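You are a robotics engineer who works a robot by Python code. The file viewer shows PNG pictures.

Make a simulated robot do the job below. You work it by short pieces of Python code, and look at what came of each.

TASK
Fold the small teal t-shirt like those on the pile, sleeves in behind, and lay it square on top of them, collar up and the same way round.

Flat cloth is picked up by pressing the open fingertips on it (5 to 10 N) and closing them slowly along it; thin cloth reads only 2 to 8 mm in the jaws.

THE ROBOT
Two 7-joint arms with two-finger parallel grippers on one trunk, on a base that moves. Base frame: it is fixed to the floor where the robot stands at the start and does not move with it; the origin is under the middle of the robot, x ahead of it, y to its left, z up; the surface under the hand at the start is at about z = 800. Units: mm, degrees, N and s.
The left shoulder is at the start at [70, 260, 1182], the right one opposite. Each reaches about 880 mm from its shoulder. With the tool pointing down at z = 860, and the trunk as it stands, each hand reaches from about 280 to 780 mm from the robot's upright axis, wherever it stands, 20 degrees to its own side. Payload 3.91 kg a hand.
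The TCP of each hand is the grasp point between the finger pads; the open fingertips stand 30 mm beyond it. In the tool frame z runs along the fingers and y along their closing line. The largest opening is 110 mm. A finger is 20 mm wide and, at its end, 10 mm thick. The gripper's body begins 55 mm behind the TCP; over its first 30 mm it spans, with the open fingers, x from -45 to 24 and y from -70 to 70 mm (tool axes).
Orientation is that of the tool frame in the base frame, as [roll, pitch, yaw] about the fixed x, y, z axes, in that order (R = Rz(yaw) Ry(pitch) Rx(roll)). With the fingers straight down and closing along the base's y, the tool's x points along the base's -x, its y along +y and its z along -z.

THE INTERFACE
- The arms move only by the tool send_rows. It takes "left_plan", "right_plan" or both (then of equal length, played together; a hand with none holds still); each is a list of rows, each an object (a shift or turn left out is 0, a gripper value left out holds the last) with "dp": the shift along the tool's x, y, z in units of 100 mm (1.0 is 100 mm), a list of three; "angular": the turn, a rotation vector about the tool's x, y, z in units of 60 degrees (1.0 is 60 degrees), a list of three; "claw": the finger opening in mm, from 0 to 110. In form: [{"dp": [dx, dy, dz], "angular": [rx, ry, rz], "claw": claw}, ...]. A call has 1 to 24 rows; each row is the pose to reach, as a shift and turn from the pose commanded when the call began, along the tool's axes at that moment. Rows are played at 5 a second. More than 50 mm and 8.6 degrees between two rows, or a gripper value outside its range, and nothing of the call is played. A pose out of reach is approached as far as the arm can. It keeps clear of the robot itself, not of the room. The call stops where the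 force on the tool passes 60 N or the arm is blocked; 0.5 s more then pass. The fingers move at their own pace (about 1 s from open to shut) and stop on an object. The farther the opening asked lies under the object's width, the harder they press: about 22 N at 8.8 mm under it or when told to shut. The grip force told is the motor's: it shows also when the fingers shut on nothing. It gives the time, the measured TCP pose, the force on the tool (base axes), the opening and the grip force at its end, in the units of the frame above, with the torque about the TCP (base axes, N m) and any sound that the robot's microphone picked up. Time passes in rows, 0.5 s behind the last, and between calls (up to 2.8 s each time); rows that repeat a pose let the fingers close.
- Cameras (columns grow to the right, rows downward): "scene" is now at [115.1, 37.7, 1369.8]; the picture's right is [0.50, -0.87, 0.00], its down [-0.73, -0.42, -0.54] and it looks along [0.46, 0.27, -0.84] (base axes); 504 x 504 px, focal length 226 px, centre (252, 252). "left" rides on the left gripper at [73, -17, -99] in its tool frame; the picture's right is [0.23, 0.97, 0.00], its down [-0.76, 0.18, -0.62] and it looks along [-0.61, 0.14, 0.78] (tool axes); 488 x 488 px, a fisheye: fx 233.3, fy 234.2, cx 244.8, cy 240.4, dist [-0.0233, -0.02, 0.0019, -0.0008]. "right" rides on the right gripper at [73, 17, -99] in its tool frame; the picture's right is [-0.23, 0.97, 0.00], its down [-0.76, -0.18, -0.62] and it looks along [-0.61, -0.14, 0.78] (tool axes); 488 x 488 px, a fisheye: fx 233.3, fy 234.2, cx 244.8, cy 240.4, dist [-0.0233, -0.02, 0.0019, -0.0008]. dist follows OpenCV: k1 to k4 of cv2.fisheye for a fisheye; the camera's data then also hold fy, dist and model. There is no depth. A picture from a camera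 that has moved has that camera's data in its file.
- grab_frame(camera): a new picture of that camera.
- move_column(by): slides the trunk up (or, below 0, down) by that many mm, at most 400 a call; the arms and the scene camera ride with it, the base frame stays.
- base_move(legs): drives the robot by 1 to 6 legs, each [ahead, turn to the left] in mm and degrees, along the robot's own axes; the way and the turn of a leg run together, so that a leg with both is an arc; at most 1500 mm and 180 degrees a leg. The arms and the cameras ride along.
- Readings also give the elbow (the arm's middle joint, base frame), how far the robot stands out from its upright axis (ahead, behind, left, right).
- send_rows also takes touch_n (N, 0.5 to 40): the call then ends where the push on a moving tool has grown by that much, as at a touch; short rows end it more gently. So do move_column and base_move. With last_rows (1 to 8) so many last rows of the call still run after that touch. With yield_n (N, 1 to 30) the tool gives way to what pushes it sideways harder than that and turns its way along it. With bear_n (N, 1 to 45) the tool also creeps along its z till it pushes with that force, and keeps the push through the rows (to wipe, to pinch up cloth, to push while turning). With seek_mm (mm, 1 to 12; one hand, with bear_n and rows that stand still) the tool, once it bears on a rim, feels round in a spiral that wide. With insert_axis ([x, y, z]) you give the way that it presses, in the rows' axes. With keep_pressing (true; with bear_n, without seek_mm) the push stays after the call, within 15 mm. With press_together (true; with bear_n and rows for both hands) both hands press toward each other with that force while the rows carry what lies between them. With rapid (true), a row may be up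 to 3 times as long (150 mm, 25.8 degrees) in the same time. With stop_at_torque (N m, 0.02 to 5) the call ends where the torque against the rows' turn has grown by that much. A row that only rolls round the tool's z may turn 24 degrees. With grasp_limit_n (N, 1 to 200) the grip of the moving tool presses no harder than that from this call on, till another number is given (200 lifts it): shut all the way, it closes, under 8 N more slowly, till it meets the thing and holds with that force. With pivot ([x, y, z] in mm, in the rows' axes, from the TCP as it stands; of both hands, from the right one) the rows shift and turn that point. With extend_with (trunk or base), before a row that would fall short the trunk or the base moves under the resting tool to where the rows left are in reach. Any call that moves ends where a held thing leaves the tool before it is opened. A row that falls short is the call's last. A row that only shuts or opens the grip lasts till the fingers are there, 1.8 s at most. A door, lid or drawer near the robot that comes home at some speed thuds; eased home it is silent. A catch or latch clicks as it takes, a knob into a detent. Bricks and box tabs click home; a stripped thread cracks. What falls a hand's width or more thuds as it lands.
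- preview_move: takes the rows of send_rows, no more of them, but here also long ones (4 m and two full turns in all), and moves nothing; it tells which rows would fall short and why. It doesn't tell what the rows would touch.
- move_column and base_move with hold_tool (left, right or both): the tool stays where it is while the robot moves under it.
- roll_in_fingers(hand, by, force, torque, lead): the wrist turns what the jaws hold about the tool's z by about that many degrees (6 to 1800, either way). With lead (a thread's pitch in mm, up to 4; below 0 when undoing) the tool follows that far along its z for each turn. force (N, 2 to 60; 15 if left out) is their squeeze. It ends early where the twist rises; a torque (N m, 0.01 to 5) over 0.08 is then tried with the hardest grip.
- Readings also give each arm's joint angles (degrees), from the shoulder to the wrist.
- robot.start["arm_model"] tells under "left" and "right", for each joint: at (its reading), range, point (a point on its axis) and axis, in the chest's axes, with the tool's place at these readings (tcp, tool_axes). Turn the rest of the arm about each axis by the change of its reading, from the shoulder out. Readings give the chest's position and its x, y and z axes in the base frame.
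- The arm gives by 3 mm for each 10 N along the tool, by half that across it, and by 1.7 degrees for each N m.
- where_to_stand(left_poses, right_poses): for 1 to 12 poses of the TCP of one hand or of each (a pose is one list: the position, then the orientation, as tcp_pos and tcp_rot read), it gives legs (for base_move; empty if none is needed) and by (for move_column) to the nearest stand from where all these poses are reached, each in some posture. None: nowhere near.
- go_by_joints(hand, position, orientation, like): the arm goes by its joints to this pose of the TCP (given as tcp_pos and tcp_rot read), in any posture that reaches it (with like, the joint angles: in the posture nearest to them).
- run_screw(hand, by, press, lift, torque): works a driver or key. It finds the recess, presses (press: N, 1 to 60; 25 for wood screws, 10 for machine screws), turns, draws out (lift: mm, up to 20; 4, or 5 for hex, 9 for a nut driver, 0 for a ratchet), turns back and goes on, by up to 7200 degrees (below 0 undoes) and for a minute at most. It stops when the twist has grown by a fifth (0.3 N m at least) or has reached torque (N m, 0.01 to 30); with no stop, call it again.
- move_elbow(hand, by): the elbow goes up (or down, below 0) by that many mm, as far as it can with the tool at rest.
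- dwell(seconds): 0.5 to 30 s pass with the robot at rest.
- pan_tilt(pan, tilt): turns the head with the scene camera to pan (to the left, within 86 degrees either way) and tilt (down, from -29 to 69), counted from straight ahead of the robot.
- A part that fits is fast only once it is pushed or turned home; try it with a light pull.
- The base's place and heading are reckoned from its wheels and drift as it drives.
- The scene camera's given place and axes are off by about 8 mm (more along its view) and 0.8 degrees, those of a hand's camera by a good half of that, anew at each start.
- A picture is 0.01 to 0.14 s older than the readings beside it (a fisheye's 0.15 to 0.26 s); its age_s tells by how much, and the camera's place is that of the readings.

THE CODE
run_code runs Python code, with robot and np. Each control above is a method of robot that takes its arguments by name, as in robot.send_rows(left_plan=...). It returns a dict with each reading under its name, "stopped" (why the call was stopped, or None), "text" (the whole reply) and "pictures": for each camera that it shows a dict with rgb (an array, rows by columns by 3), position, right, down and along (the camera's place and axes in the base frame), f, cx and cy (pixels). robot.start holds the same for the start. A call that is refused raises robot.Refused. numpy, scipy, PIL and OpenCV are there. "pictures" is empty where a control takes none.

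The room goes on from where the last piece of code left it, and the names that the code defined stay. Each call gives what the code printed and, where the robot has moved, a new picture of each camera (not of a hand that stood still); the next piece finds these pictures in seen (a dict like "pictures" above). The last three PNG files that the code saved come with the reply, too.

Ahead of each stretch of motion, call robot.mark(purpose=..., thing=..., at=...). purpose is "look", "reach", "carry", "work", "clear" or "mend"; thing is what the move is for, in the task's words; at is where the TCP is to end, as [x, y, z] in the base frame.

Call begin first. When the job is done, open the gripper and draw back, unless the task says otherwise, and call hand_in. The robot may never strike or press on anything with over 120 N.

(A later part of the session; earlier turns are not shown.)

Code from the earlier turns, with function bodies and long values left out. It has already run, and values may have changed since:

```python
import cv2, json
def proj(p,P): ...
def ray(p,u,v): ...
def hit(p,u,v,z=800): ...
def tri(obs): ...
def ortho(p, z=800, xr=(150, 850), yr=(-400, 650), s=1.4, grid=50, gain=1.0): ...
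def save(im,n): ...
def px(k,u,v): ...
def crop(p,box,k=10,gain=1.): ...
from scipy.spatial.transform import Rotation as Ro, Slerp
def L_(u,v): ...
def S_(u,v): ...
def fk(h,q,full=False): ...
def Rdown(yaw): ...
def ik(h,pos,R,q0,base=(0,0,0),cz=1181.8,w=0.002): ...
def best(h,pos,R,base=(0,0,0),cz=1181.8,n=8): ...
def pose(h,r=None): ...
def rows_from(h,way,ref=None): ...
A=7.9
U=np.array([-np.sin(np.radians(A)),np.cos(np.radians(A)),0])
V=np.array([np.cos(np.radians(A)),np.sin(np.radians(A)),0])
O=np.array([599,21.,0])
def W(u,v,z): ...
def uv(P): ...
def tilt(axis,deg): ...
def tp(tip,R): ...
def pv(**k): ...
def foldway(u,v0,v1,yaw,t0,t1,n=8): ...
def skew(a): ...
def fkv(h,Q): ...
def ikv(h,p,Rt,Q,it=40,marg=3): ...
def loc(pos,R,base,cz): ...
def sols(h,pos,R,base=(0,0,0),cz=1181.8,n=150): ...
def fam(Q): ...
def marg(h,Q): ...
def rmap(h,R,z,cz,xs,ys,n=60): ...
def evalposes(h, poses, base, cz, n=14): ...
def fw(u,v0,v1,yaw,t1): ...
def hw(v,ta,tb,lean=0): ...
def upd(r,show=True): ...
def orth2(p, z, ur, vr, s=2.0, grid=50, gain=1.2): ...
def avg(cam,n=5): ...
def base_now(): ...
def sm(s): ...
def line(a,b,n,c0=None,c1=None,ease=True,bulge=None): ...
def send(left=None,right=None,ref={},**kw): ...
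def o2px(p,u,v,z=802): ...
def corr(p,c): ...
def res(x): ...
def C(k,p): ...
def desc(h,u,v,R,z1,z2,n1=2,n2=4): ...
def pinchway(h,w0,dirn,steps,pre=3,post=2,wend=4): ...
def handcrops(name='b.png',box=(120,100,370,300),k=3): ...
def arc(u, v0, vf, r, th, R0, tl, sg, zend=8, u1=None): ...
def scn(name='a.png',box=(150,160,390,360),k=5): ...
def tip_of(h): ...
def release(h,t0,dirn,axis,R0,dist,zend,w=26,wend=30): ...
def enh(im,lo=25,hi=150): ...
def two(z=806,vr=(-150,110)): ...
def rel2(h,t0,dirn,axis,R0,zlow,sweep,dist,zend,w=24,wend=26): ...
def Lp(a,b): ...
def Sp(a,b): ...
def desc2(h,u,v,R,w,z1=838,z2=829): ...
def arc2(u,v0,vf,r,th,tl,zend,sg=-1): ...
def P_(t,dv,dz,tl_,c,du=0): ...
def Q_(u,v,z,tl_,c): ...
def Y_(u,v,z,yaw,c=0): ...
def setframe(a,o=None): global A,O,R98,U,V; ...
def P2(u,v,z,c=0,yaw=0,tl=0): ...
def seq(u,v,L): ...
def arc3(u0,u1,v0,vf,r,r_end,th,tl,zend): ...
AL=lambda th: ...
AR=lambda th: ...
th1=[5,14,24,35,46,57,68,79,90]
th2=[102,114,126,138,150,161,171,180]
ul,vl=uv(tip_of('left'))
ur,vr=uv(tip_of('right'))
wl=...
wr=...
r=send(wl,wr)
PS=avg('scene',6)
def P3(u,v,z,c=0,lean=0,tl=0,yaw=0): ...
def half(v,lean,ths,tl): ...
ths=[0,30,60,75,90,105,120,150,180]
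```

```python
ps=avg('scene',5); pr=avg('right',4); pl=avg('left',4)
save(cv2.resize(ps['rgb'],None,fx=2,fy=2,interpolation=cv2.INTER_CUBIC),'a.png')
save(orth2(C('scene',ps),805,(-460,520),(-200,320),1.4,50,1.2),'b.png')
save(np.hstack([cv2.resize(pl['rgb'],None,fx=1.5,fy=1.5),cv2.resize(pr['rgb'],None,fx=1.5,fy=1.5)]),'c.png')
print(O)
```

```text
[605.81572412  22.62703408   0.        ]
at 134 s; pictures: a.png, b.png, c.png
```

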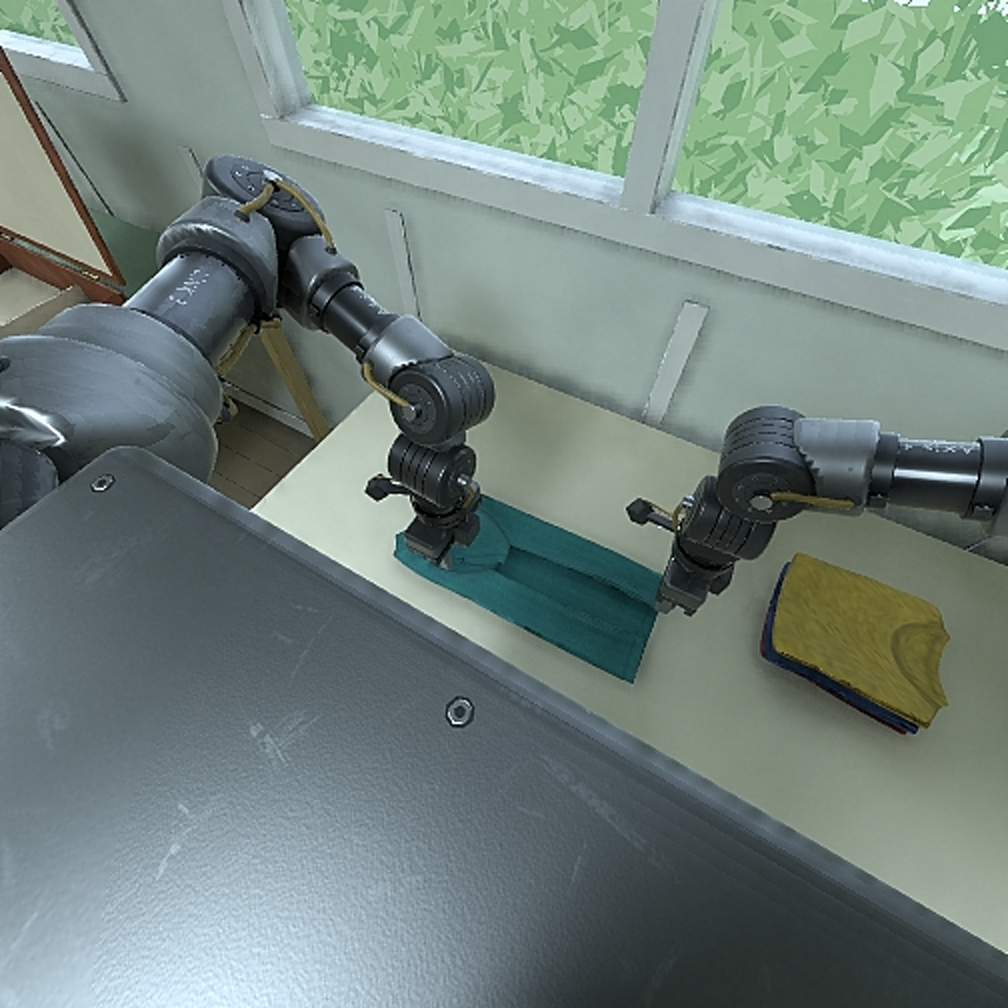

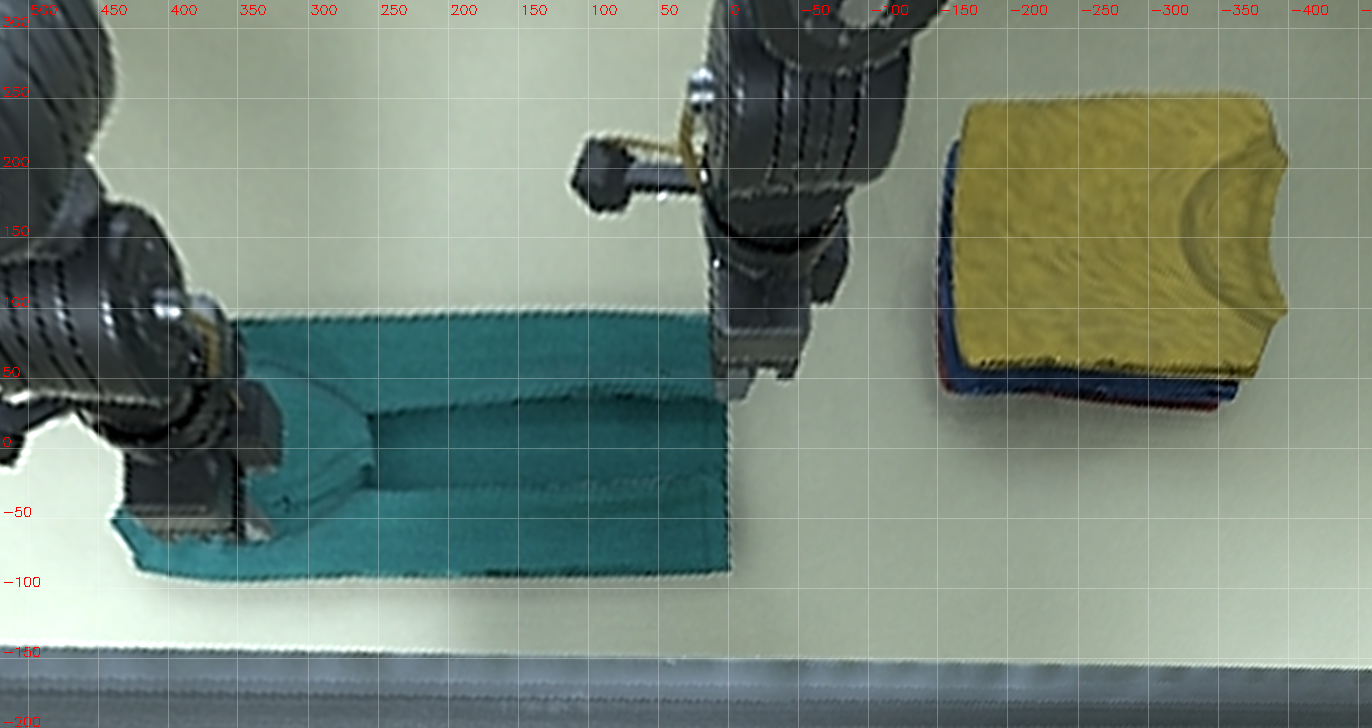

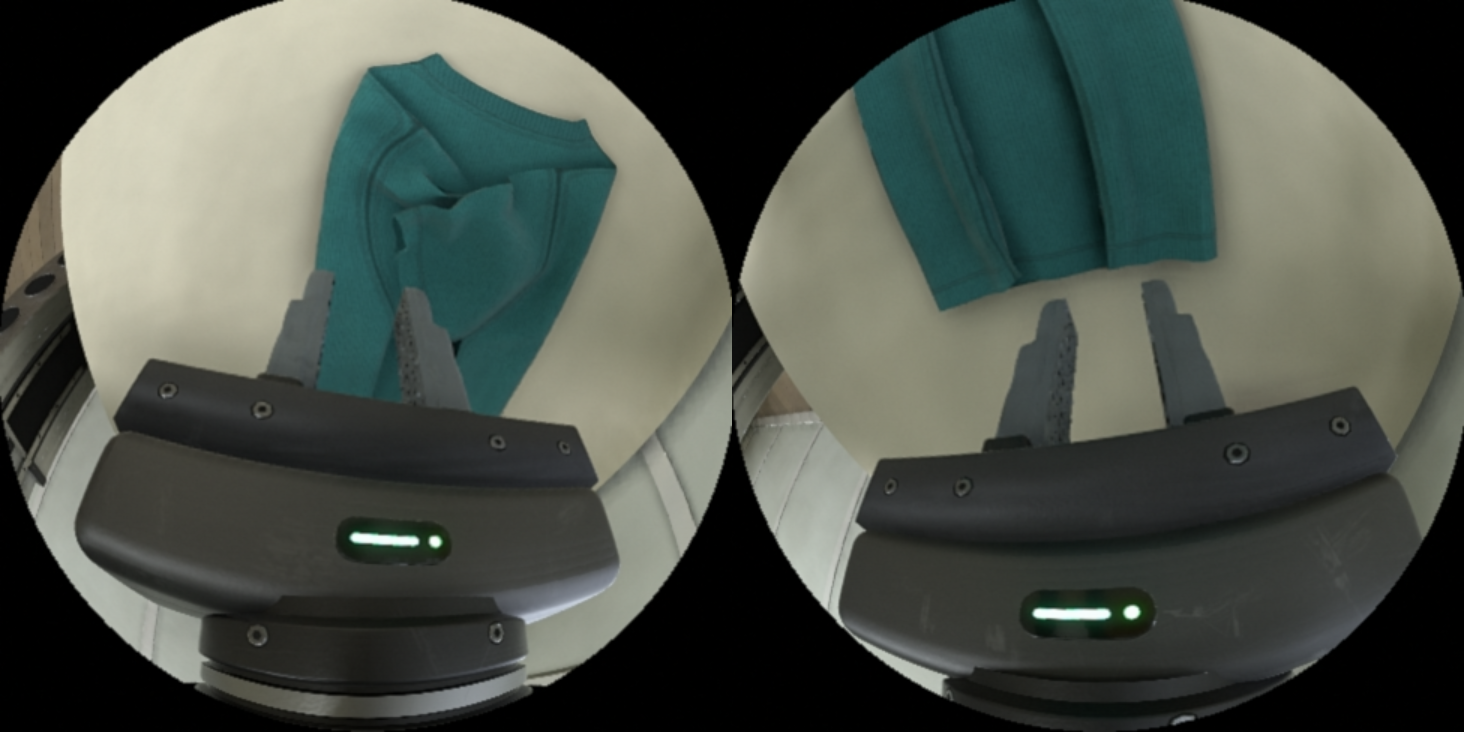

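```python
UG=40; UC=211; RR=UC-UG
def arcpt(t,v,lean,tl,zend=824):
    a=np.radians(t); k=1-.12*np.sin(2*a)**2-.03*np.sin(a)**2
    return P3(UC-RR*k*np.cos(a),v,806+(zend-806)*(t/180)**2+RR*k*np.sin(a),0,lean,tl)
ths=np.arange(0,181,15)
b=base_now(); print(b)
for tlend in (0,20):
  tls=np.interp(ths,[0,90,180],[0,0,tlend])
  print('tlend',tlend); print('   th ',ths)
  for hd in (8.2,14,22,30,36,42):
    mL,QL=evalposes('left',[arcpt(t,-68,-10,x)[:2] for t,x in zip(ths,tls)],(195.2,24.4,hd),1305)
    mR,QR=evalposes('right',[arcpt(t,76,5,x)[:2] for t,x in zip(ths,tls)],(195.2,24.4,hd),1305)
    print(hd,'L',mL.round().astype(int),'R',mR.round().astype(int))
```

```text
((197.7, 23.5, np.float64(8.059605949140707)), 1305.0)
tlend 0
   th  [  0  15  30  45  60  75  90 105 120 135 150 165 180]
8.2 L [ 10   9  12  14   9   4 -13 -22 -20 -12   2   7  14] R [  20   19   16   12    8    3  -18  -43  -65  -93 -128 -180 -180]
14 L [ 8  7  9 11 14  8  4 -2  2  3  7 11 18] R [  23   25   21   19   16   11    4  -17  -38  -57 -100 -132 -136]
22 L [ 4  3  6  8 11 15 10  8  8 10 13 18 24] R [ 26  24  24  25  25  21  16   9  -3 -21 -64 -83 -70]
30 L [-7 -9 -1  3  8 12 17 15 16 18 20 24 27] R [ 26  25  25  24  26  24  24  19  14   8  -6 -37 -47]
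36 L [-18 -22 -14  -2   5   9  15  20  21  23  25  26  27] R [ 25  25  25  25  25  24  25  24  21  17  11   2 -14]
42 L [-29 -35 -28 -17  -3   6  11  17  21  25  26  26  26] R [27 23 23 23 24 24 24 24 24 25 21 15  9]
tlend 20
   th  [  0  15  30  45  60  75  90 105 120 135 150 165 180]
8.2 L [ 10   9  12  14   9   4 -13 -24 -21  -8   5  12  20] R [  20   19   16   12    8    3  -18  -53  -84 -113 -160 -211 -236]
14 L [ 8  7  9 11 14  8  4 -5 -2  4  9 15 23] R [  23   25   21   19   16   11    4  -27  -57  -86 -128 -166 -200]
22 L [ 4  3  6  8 11 15 10  7  8 11 15 21 29] R [  26   24   24   25   25   21   16    5  -22  -50  -79 -124 -128]
30 L [-7 -9 -1  3  8 12 17 15 15 18 21 27 35] R [ 26  25  25  24  26  24  24  16   7 -17 -46 -75 -89]
36 L [-18 -22 -14  -2   5   9  15  20  21  23  27  33  37] R [ 25  25  25  25  25  24  25  23  15   6 -22 -51 -76]
42 L [-29 -35 -28 -17  -3   6  11  19  27  29  33  34  34] R [ 27  23  23  23  24  24  24  23  21  15   4 -25 -47]
at 134 s; pictures: none, as the robot has not moved
```

```python
def after_leg(b,ahead,turn):
    x,y,h=b; a=np.radians(turn); hm=np.radians(h)+a/2
    d=ahead*(np.sinc(a/2/np.pi)); return (x+d*np.cos(hm),y+d*np.sin(hm),h+turn)
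ths2=np.array([60,75,90,105,120,135,150,165,180]); tls=np.interp(ths2,[0,90,180],[0,0,15])
b0=(197.7,23.5,8.06)
for cz in (1305,1270):
  for leg in [(0,34),(0,40),(30,30),(30,36),(50,30),(50,36)]:
    bb=after_leg(b0,*leg)
    mL,QL=evalposes('left',[arcpt(t,-68,-10,x)[:2] for t,x in zip(ths2,tls)],bb,cz)
    mR,QR=evalposes('right',[arcpt(t,76,5,x)[:2] for t,x in zip(ths2,tls)],bb,cz)
    print(cz,leg,np.round(bb),'L',mL.round().astype(int),'R',mR.round().astype(int))
```

```text
1305 (0, 34) [198.  24.  42.] L [-3  4 11 19 24 28 31 32 32] R [ 25  24  21  25  23  18   9 -12 -32]
1305 (0, 40) [198.  24.  48.] L [-18   2   8  15  21  27  31  31  32] R [ 23  23  21  24  22  21  18   9 -10]
1305 (30, 30) [225.  35.  38.] L [ 2  5 12 16 17 19 22 27 32] R [ 24  25  21  25  20  14   5 -22 -47]
1305 (30, 36) [224.  36.  44.] L [-14   2   9  17  22  24  28  32  32] R [ 21  24  22  25  22  21  14   4 -16]
1305 (50, 30) [243.  43.  38.] L [-6  3 11 12 13 15 19 24 31] R [ 23  26  22  25  20  14   6 -17 -46]
1305 (50, 36) [242.  45.  44.] L [-18  -1   8  16  18  21  24  29  31] R [ 17  20  22  26  22  21  15   7 -12]
1270 (0, 34) [198.  24.  42.] L [-3  5 12 19 23 25 28 32 32] R [ 24  24  19  24  22  19  10  -8 -27]
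1270 (0, 40) [198.  24.  48.] L [-19   2   8  15  21  27  31  33  31] R [20 22 20 24 21 19 19 11 -4]
1270 (30, 30) [225.  35.  38.] L [ 2  6 13 14 14 16 19 23 29] R [ 24  24  20  24  21  15   6 -18 -37]
1270 (30, 36) [224.  36.  44.] L [-15   2   9  17  20  21  24  29  33] R [ 18  22  21  24  21  21  15   6 -12]
1270 (50, 30) [243.  43.  38.] L [-7  4 12 10 10 12 15 20 26] R [ 21  24  21  25  21  15   7 -13 -32]
1270 (50, 36) [242.  45.  44.] L [-19   2   8  16  16  17  20  25  31] R [14 18 21 25 22 22 16  8 -6]
at 134 s; pictures: none, as the robot has not moved
```

```python
gL=P3(24,-68,832,36,-10,-1); gR=P3(24,74,832,36,5,-1)
LL=line(pose('left'),gL[:2],15,30,36,bulge=(0,0,12))
RRr=line(pose('right'),gR[:2],12,30,36,ease=False,bulge=(0,0,8)); RRr+= [RRr[-1]]*3
def chk(w,h):
    p0,R0=pose(h); o=[]
    for p,R,c in w:
        o.append((round(np.linalg.norm(p-p0)),round(np.degrees(Ro.from_matrix(R0.T@R).magnitude()),1))); p0,R0=p,R
    print(h,o)
chk(LL,'left'); chk(RRr,'right')
r=pv(left=LL,right=RRr)
```

```text
left [(11, np.float64(3.6)), (15, np.float64(4.6)), (18, np.float64(5.5)), (20, np.float64(6.2)), (22, np.float64(6.8)), (23, np.float64(7.2)), (24, np.float64(7.4)), (24, np.float64(7.5)), (24, np.float64(7.4)), (23, np.float64(7.2)), (22, np.float64(6.8)), (21, np.float64(6.2)), (18, np.float64(5.5)), (15, np.float64(4.6)), (12, np.float64(3.6))]
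right [(4, np.float64(7.5)), (4, np.float64(7.5)), (4, np.float64(7.5)), (5, np.float64(7.5)), (5, np.float64(7.5)), (5, np.float64(7.5)), (5, np.float64(7.5)), (6, np.float64(7.5)), (6, np.float64(7.5)), (6, np.float64(7.5)), (7, np.float64(7.5)), (7, np.float64(7.5)), (0, np.float64(0.0)), (0, np.float64(0.0)), (0, np.float64(0.0))]
every row is in reach
at 134 s; pictures: scene
```

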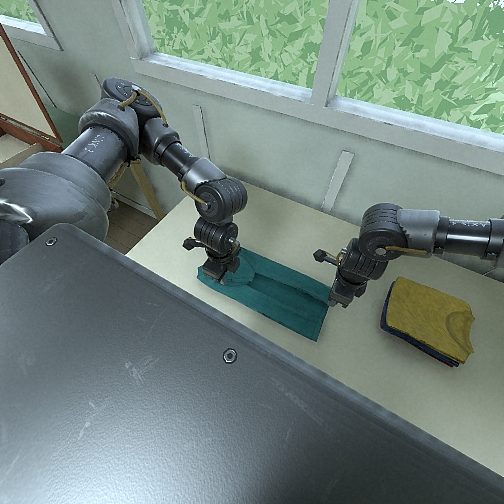

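```python
robot.mark(purpose='reach',thing='hem of the teal t-shirt',at=[float(x) for x in gL[0].round()])
r=send(left=LL,right=RRr)
for h in ('left','right'): t=tip_of(h); print(h,uv(t).round(1),t[2].round(1))
pl=avg('left',4); pr=avg('right',4)
save(np.hstack([cv2.resize(pl['rgb'],None,fx=1.6,fy=1.6,interpolation=cv2.INTER_CUBIC),cv2.resize(pr['rgb'],None,fx=1.6,fy=1.6,interpolation=cv2.INTER_CUBIC)]),'a.png')
save(np.hstack([orth2(C('left',pl),806,(-50,130),(-120,120),3.5,25,1.5),orth2(C('right',pr),806,(-50,130),(-120,120),3.5,25,1.5)]),'b.png')
```

```text
stopped: None | t 137.3 | base [195.2, 24.4, 8.2] | chest z 1305.4
  left [529.9, 33.6, 862.6] [-179.2, -10.1, 9.1] F [-0.3, 0.4, 0.6] open 36.0 grip 0.1 q [81.3, -17.9, -122.9, 104.6, -69.0, -23.4, 34.5]
  right [678.0, 58.7, 862.3] [-179.0, 5.1, 9.4] F [0.4, -0.2, 0.0] open 35.5 grip 0.2 q [75.1, 2.6, -103.5, 76.6, -73.3, -6.0, -17.3]
left [ 23.5 -67.9] 833.1
right [24.5 74.4] 832.4
at 137 s; pictures: scene, right, left, a.png, b.png
```

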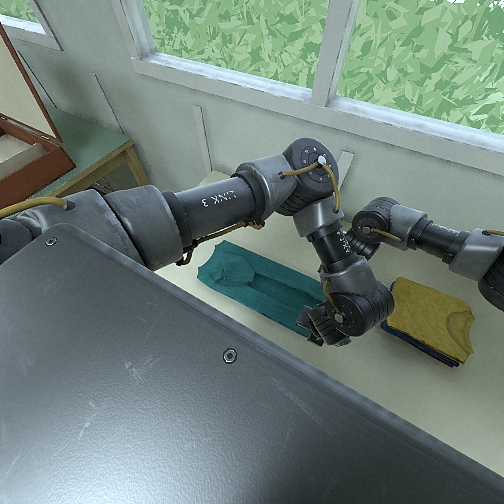

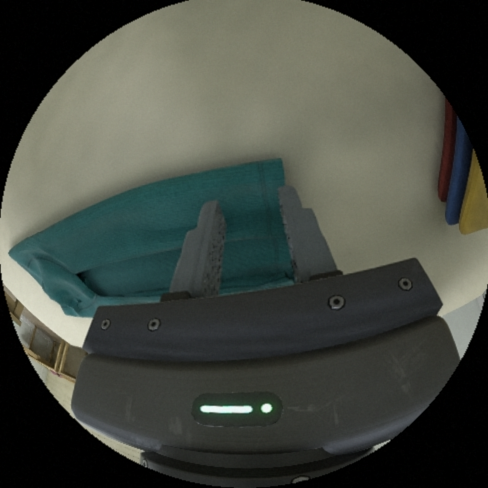

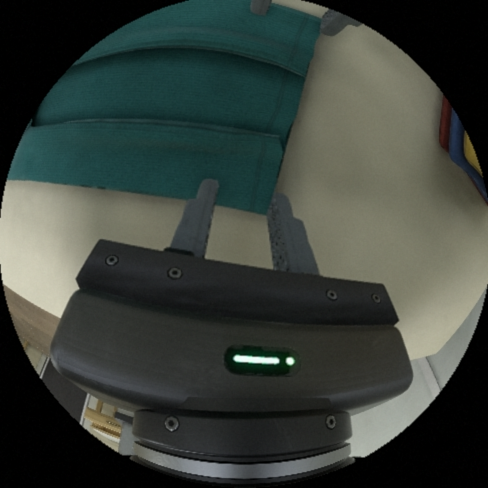

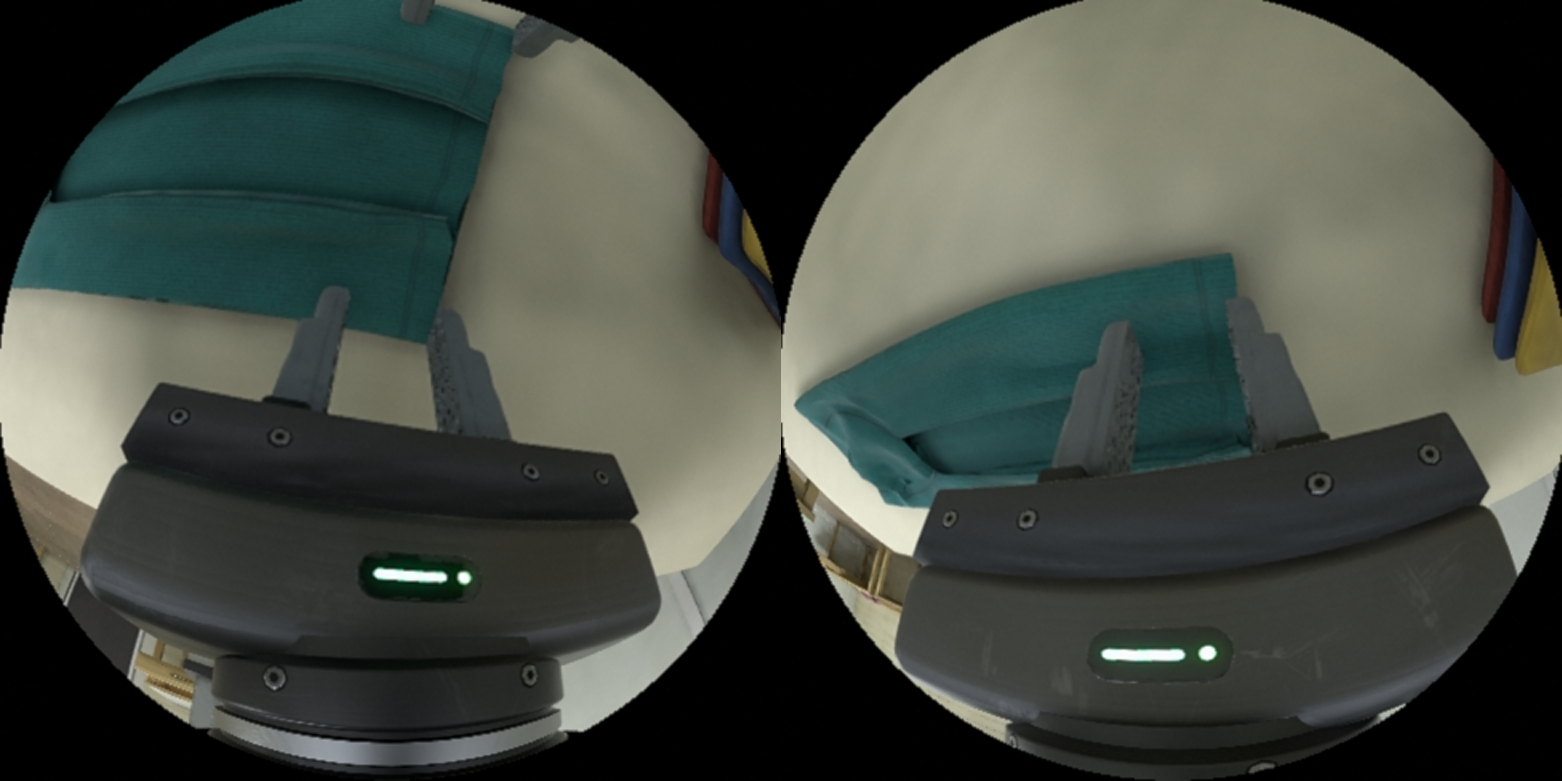

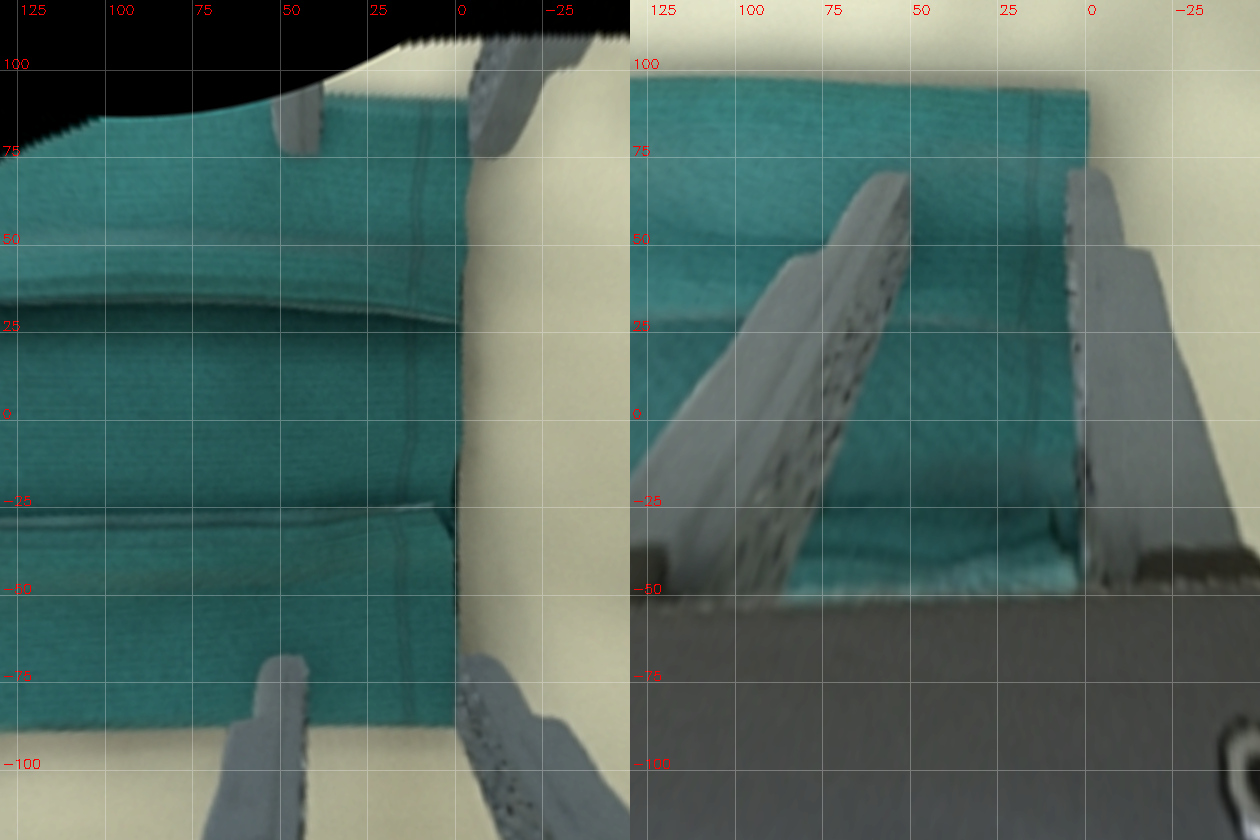

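```python
gL=P3(23.5,-68,810.5,36,-10,-1); gR=P3(23.5,73.5,809.8,36,5,-1)
robot.mark(purpose='reach',thing='hem of the teal t-shirt',at=[float(x) for x in gL[0].round()])
r=send(left=line(pose('left'),gL[:2],3,36,36),right=line(pose('right'),gR[:2],3,36,36))
robot.mark(purpose='work',thing='hem of the teal t-shirt',at=[float(x) for x in (gL[0]+14*U).round()])
steps=[32,28,24,20,16,12,8,0]
r=send(left=pinchway('left',36,U,steps,pre=5,post=2,wend=7),right=pinchway('right',36,U,steps,pre=5,post=2,wend=7),bear_n=7)
print(r['text'][:600])
for h in ('left','right'): t=tip_of(h); print(h,uv(t).round(1),t[2].round(1))
pl=avg('left',3); pr=avg('right',3)
save(np.hstack([cv2.resize(p['rgb'][60:300,120:380],None,fx=3,fy=3,interpolation=cv2.INTER_CUBIC) for p in (pl,pr)]),'a.png')
```

```text
stopped: None | t 138.4 | base [195.2, 24.4, 8.2] | chest z 1305.1
  left [529.6, 33.3, 840.1] [-178.7, -9.8, 9.0] F [-0.4, 0.2, 0.5] open 36.0 grip 0.1 q [76.1, -16.5, -121.8, 100.5, -71.2, -26.0, 30.2]
  right [677.6, 57.7, 839.6] [-178.8, 4.7, 9.4] F [0.1, -0.1, 0.3] open 35.5 grip 0.0 q [73.0, 2.4, -104.8, 74.2, -70.9, -7.3, -19.3]
stopped: None | t 141.8 | base [195.2, 24.4, 8.2] | chest z 1305.1
  left [527.6, 47.5, 835.1] [-179.2, -10.0, 9.1] F [-0.2, -0.8, 8.2] open 6.2 grip 17.8 q [75.6, -14.3, -122.6, 102.5, -70.3, -28.1, 29.9]
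  right [674.2, 71.0, 834.8] [-178.9, 4.4, 9.4] F [1.1, -0.3, 6.7] open 3.4 grip 21.8 q [72.4, 0.1, -105.1, 71.6, -70.6, -7.4, -19.4]
t: 141.8
left_tcp_pos: [527.6, 47.5, 835.1]
left_tcp_rot: [-179.2, -10.0, 9.1]
left_wrist_force: [-0.2, -0.8, 8.2]
left_mean force: [-0.42, -1.23, 7.12]
left_moment: [-0.08, -0.07, -0.01]
left_opening: 6.2
left_grip_force: 17.8
left_joint angles: [75.6, -14.3, -122.6, 102.5, -70.3, -28.1, 29.9]
left_elbow: [588.0, 222.0, 1200.0]
right_tcp_pos: [674.2, 71.0, 834.8]
right_tcp_rot: [-178.9, 4.4, 9.4]
right_wrist_force: [1.1, -0.3, 6.7]
right_mean force: [0.75, -1.1, 6.91]
right_moment: [-0.02, -0.03, -0.01]
right_opening: 3.4
right_grip_force: 21.8
right_joint angles: [72.4, 0.1, -105.1, 71.6, -7
left [ 37.6 -68. ] 805.6
right [37.3 73. ] 804.9
at 142 s; pictures: scene, right, left, a.png
```

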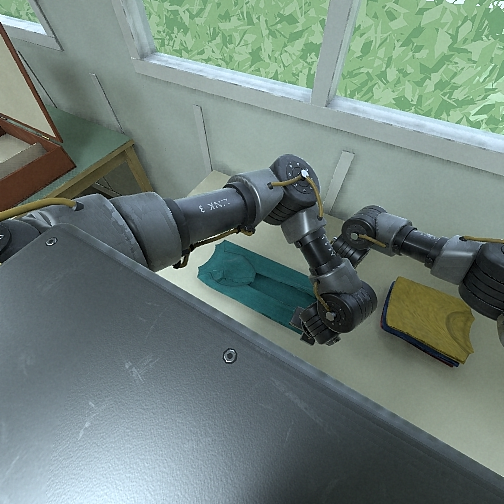

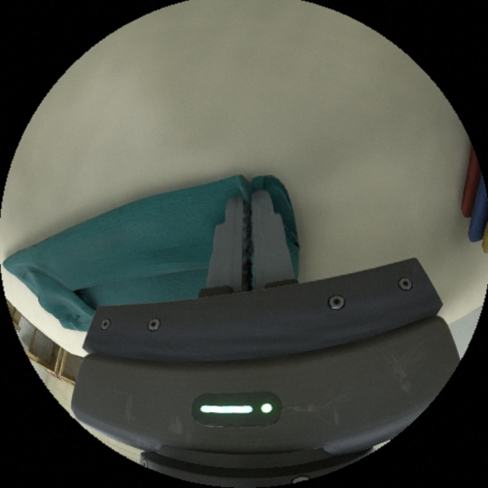

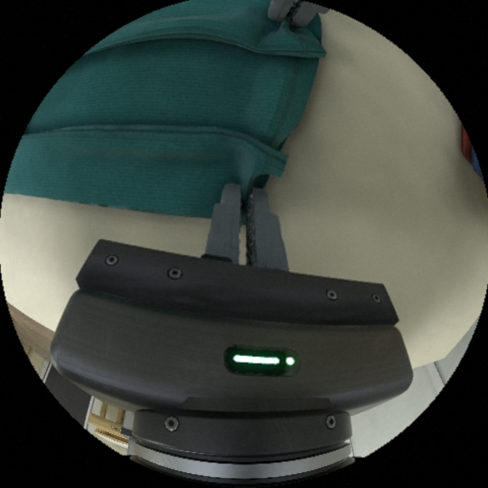

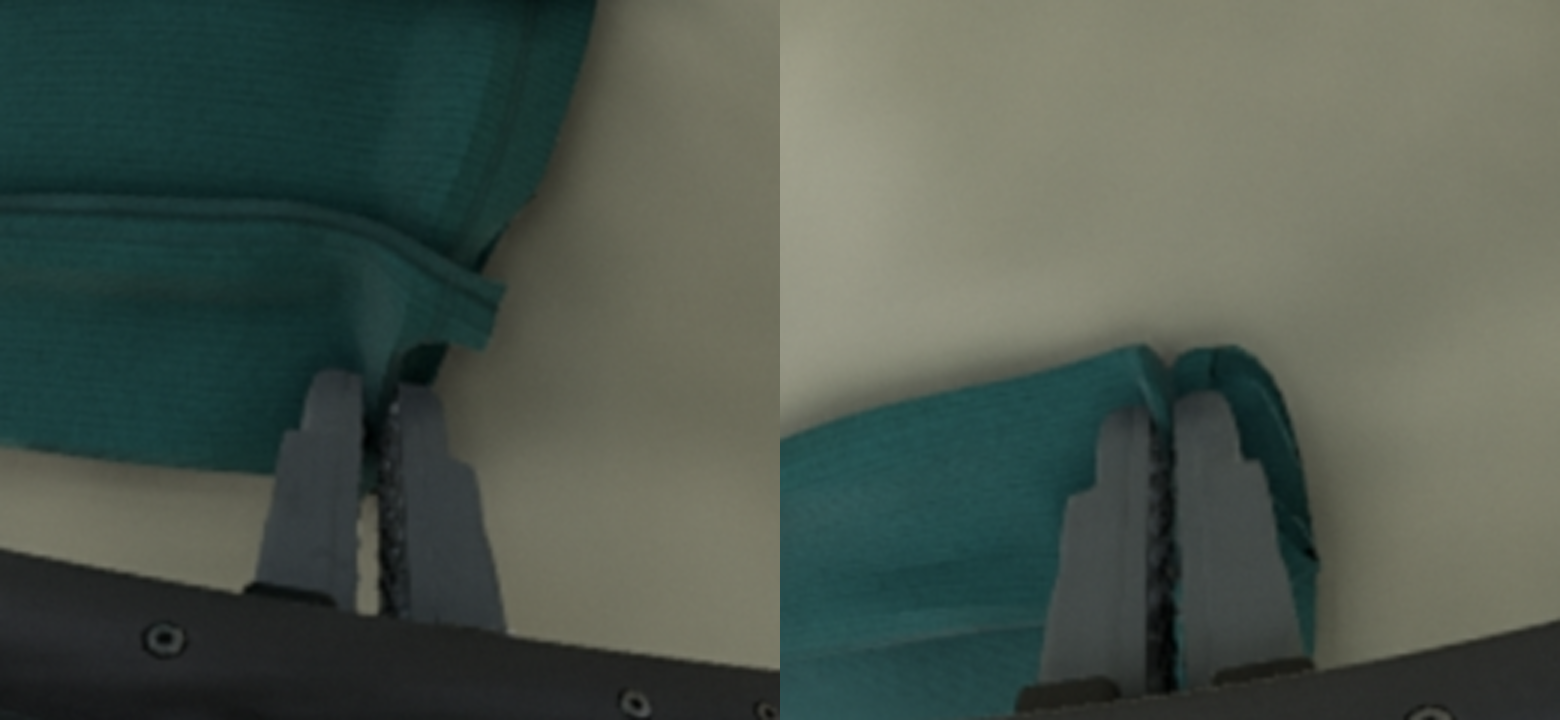

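```python
UC=209; RR=UC-38
def arcL(t,tl=0): return arcpt(t,-68,-10,tl)
def arcR(t,tl=0): return arcpt(t,73,5,tl)
T=[4,9,15,21,27,33,38]
robot.mark(purpose='work',thing='fold the hem of the teal t-shirt over to the collar',at=[float(x) for x in arcL(T[-1])[0].round()])
r=send(left=[arcL(t) for t in T],right=[arcR(t) for t in T])
for h in ('left','right'): t=tip_of(h); print(h,uv(t).round(1),t[2].round(1))
pl=avg('left',3); pr=avg('right',3)
save(np.hstack([cv2.resize(p['rgb'][0:330,40:440],None,fx=2,fy=2,interpolation=cv2.INTER_CUBIC) for p in (pl,pr)]),'a.png')
```

```text
stopped: None | t 143.7 | base [195.2, 24.4, 8.2] | chest z 1304.9
  left [519.5, 101.2, 927.1] [180.0, -9.8, 9.3] F [-0.3, 0.3, 0.3] open 6.2 grip 17.9 q [89.8, -8.8, -118.8, 124.2, -72.6, -23.1, 43.2]
  right [666.1, 125.9, 926.9] [179.9, 5.4, 9.2] F [-0.1, -0.2, 0.0] open 3.4 grip 22.6 q [86.1, -8.3, -109.4, 74.7, -71.6, 6.4, -7.5]
left [ 91.5 -67.4] 897.5
right [92.1 73.4] 897.0
at 144 s; pictures: scene, right, left, a.png
```

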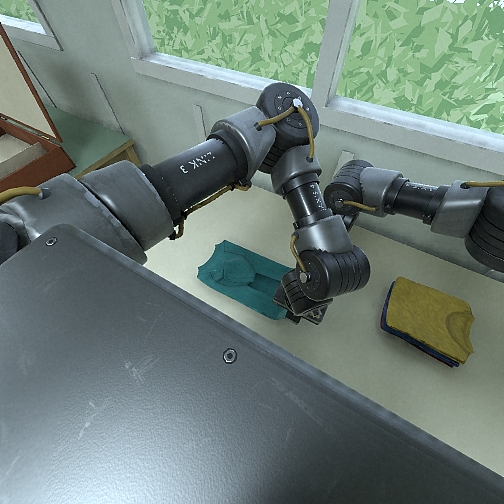

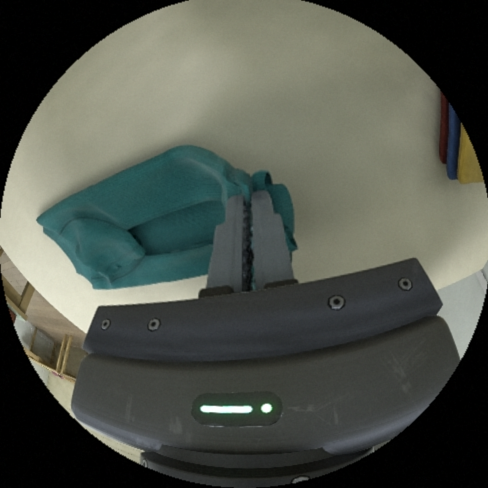

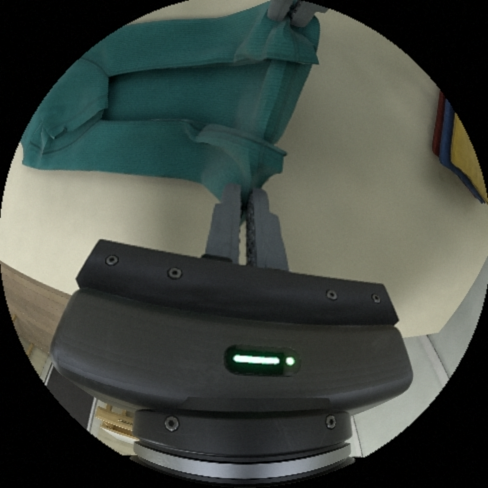

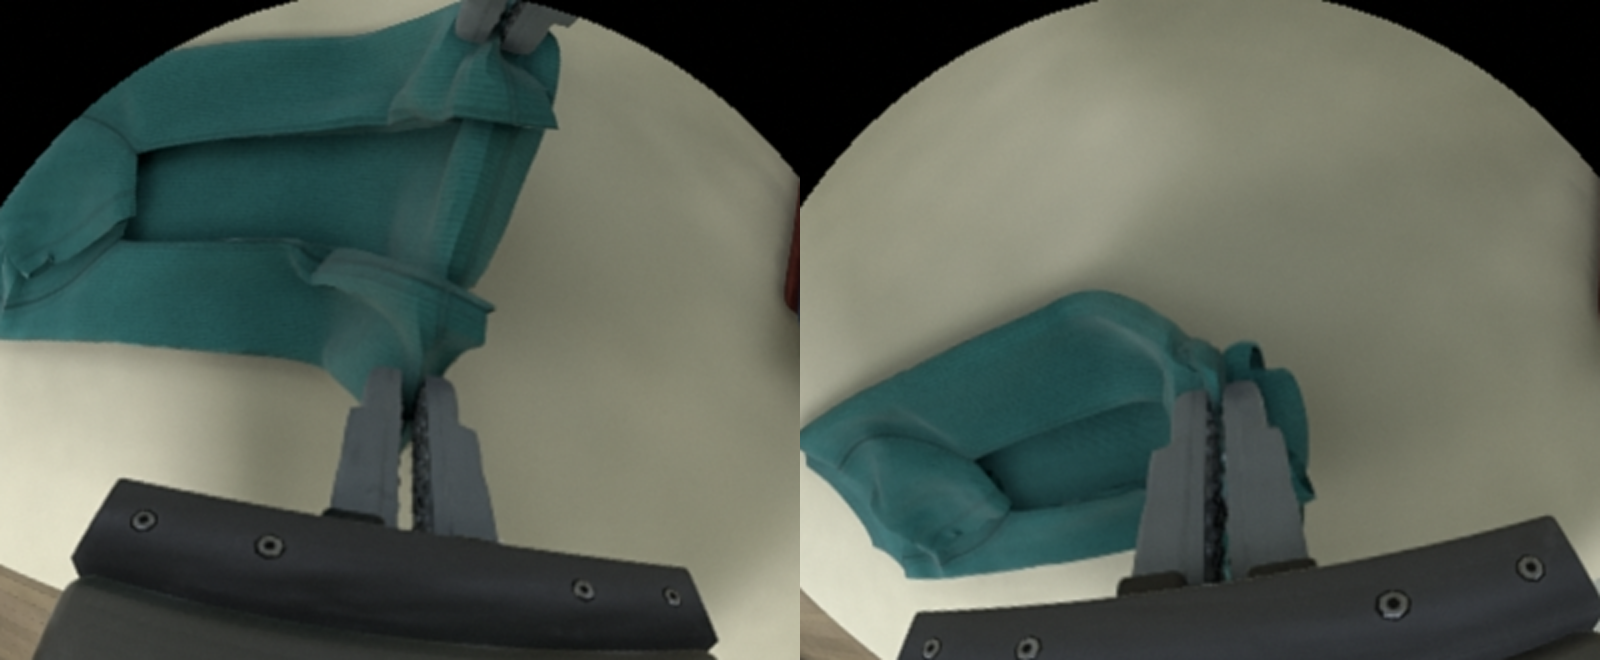

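```python
b,cz=base_now()
for t in (66,70,74,78):
  for tl in (-6,0,6):
    o=[]
    for hd in (8.1,20,32,43):
        bb=(b[0],b[1],hd)
        o.append((int(evalposes('left',[arcL(t,tl)[:2]],bb,cz)[0][0]),int(evalposes('right',[arcR(t,tl)[:2]],bb,cz)[0][0])))
    print(t,tl,o)
for hd in (41,43,45):
  for tl in (0,5):
    print(hd,tl,evalposes('right',[P3(u,73,z,0,le,tl)[:2] for u,z,le in [(380,824,5),(405,828,5),(380,824,0),(405,828,0),(405,828,-5)]],(b[0],b[1],hd),cz)[0].round())
```

```text
66 -6 [(9, 12), (8, 26), (3, 27), (-19, 24)]
66 0 [(6, 7), (13, 21), (8, 25), (2, 23)]
66 6 [(4, -1), (14, 16), (13, 22), (6, 22)]
70 -6 [(7, 11), (9, 25), (4, 28), (-14, 25)]
70 0 [(4, 5), (15, 20), (9, 25), (2, 24)]
70 6 [(3, -6), (12, 15), (14, 22), (8, 22)]
74 -6 [(6, 9), (11, 24), (6, 28), (-8, 26)]
74 0 [(3, 4), (13, 19), (10, 25), (4, 24)]
74 6 [(-1, -11), (11, 14), (16, 22), (9, 22)]
78 -6 [(4, 8), (13, 22), (7, 28), (-3, 26)]
78 0 [(2, 2), (11, 18), (12, 25), (6, 25)]
78 6 [(-6, -16), (9, 12), (16, 21), (10, 22)]
41 0 [ 7. -3.  9. -2.  2.]
41 5 [ -4. -18.  -3. -19.   2.]
43 0 [12.  5. 13.  6.  8.]
43 5 [ 4. -9.  5. -8.  2.]
45 0 [16.  9. 17. 10. 11.]
45 5 [ 8.  2. 10.  2.  2.]
at 144 s; pictures: none, as the robot has not moved
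```

```python
T=[43,49,55,61,67,72]
robot.mark(purpose='work',thing='fold the hem of the teal t-shirt over to the collar',at=[float(x) for x in arcL(T[-1])[0].round()])
r=send(left=[arcL(t) for t in T],right=[arcR(t) for t in T])
for h in ('left','right'): t=tip_of(h); print(h,uv(t).round(1),t[2].round(1))
if r.get('stopped') is None and min(r['left_opening'],r['right_opening'])>2:
    r=upd(robot.base_move(legs=[[0,36]],hold_tool='both')); print(r['text'][:300])
    for h in ('left','right'): t=tip_of(h); print(h,uv(t).round(1),t[2].round(1))
```

```text
stopped: None | t 145.5 | base [195.2, 24.4, 8.2] | chest z 1304.7
  left [508.3, 168.5, 989.7] [180.0, -9.8, 9.3] F [-0.3, 0.3, 0.2] open 6.2 grip 17.5 q [101.4, -1.0, -118.7, 140.3, -69.7, -20.5, 48.3]
  right [655.1, 193.0, 989.3] [-179.9, 4.9, 9.3] F [0.2, -0.3, 0.2] open 3.4 grip 21.6 q [93.8, -18.3, -109.3, 66.9, -72.7, 16.2, -5.0]
left [159.7 -67.6] 960.1
right [160.2  73.6] 959.4
stopped: None | t 151.4 | base [198.3, 22.3, 44.7] | chest z 1306.9
  left [506.8, 171.7, 989.3] [-179.6, -9.8, 10.0] F [-0.3, 0.3, 0.3] open 6.2 grip 17.8 q [99.5, -22.9, -110.0, 108.5, -66.1, -8.8, 5.4]
  right [653.1, 198.0, 990.0] [-179.9, 5.1, 10.3] F [0.4, 0.2, -0.1] open 3.4 grip 22.2 q [92.0, 31.4, -104.6, 114.8, -74.5, 0.4, 27.1]
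t: 151.4
left_tcp_pos: [506.8, 171.7, 989.3]
left_tcp_rot: [-179.6, -9.8, 10.0]
left_wrist_force: [-0.3, 0.3, 0.3]
left_moment: [-0.06, -0.04, -0.01]
left_opening: 6.2
left_grip_force: 17.8
left_joint angles: [99.5, -22.9, -110.0, 108.5, -66.1, -8.8, 5.4]
left_elbow: [424.0, 370.0, 1352.0]
right_tcp
left [163.4 -68.5] 959.7
right [165.4  72.3] 960.1
at 151 s; pictures: scene, right, left
```

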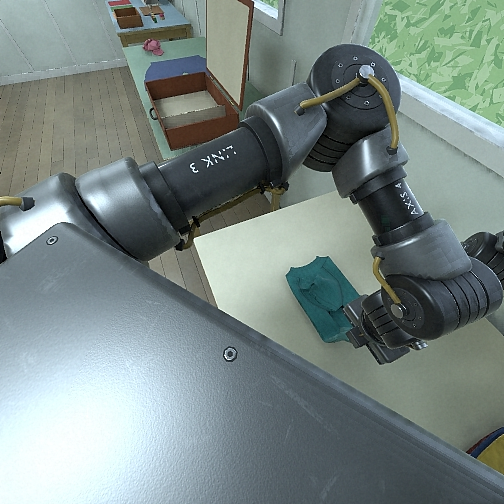

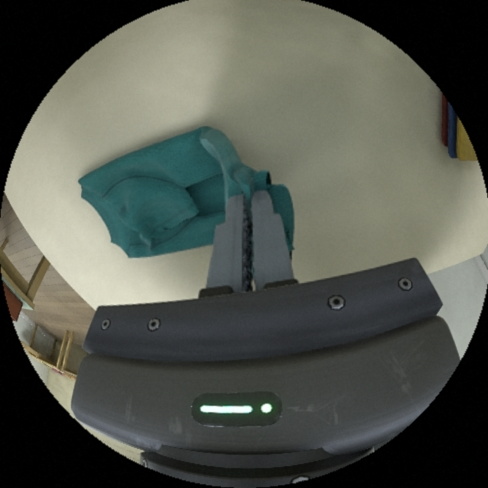

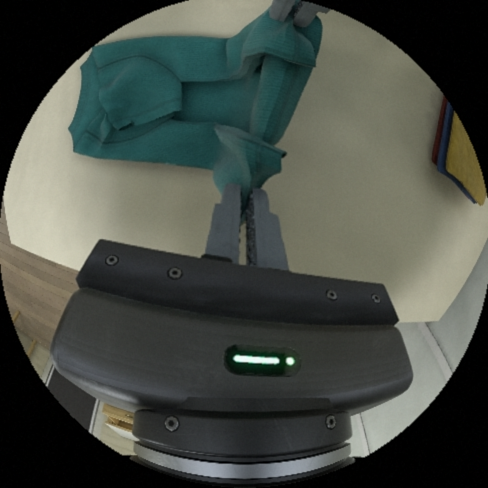

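```python
pl=avg('left',4); pr=avg('right',4); ps=avg('scene',4)
save(np.hstack([orth2(C(k,p),806,(170,480),(-130,130),1.9,25,1.5) for k,p in (('left',pl),('right',pr),('scene',ps))]),'b.png')
```

```text
at 152 s; pictures: b.png
```

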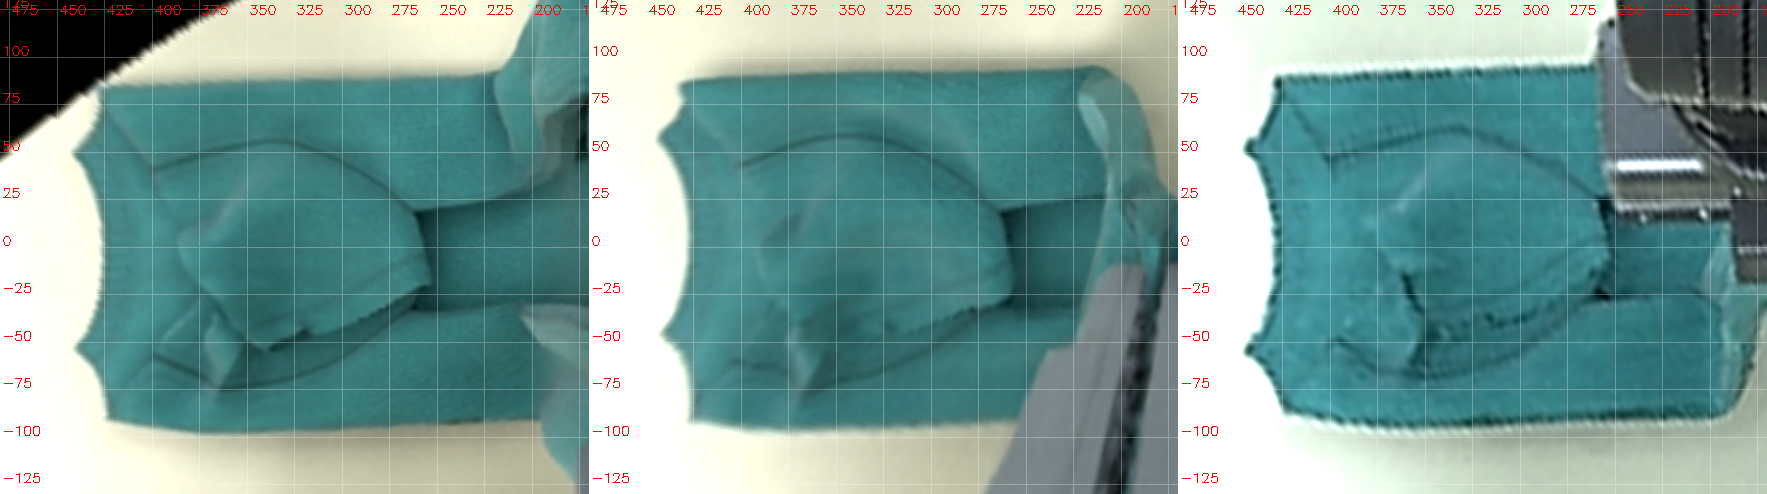

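```python
UC=209; RR=169
def arc2(t,v0,v1,lean,tl):
    s=np.clip((t-72)/90,0,1); return arcpt(t,v0+(v1-v0)*s,lean,tl,zend=822)
T=[77,83,90,97,104,111,118,125,132,139,146,152,158,163,167,170]
tl=np.interp(T,[72,120,170],[0,4,3])
LL=[arc2(t,-68.5,-72,-10,x) for t,x in zip(T,tl)]; RRr=[arc2(t,72.3,69,5,x) for t,x in zip(T,tl)]
r=pv(left=LL,right=RRr)
print(uv(LL[-1][0]),LL[-1][0])
if 'every row is in reach' in r['text']:
    robot.mark(purpose='work',thing='fold the hem of the teal t-shirt over to the collar',at=[float(x) for x in LL[-1][0].round()])
    r=send(left=LL,right=RRr)
    for h in ('left','right'): t=tip_of(h); print(h,uv(t).round(1),t[2].round(1))
    pl=avg('left',4); pr=avg('right',4); ps=avg('scene',4)
    save(np.hstack([orth2(C(k,p),812,(170,480),(-130,130),1.9,25,1.5) for k,p in (('left',pl),('right',pr),('scene',ps))]),'b.png')
    save(np.hstack([cv2.resize(p['rgb'][0:330,40:480],None,fx=2,fy=2,interpolation=cv2.INTER_CUBIC) for p in (pl,pr)]),'a.png')
```

```text
every row is in reach
[374.49191066 -77.20944533] [469.1018179  379.71917547 878.68339582]
stopped: None | t 155.3 | base [198.3, 22.3, 44.7] | chest z 1310.1
  left [469.2, 379.9, 877.7] [176.7, -9.9, 10.0] F [0.3, 0.1, 0.3] open 6.2 grip 17.3 q [86.0, 9.3, -123.2, 104.7, -49.5, -18.6, -34.2]
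  right [615.9, 403.8, 879.4] [176.9, 4.7, 9.0] F [-0.1, 0.6, 0.0] open 3.4 grip 22.0 q [82.6, -8.4, -121.0, 51.6, -63.7, 17.1, 10.1]
left [373.  -71.9] 848.2
right [372.9  69.1] 849.5
at 155 s; pictures: scene, right, left, b.png, a.png
```

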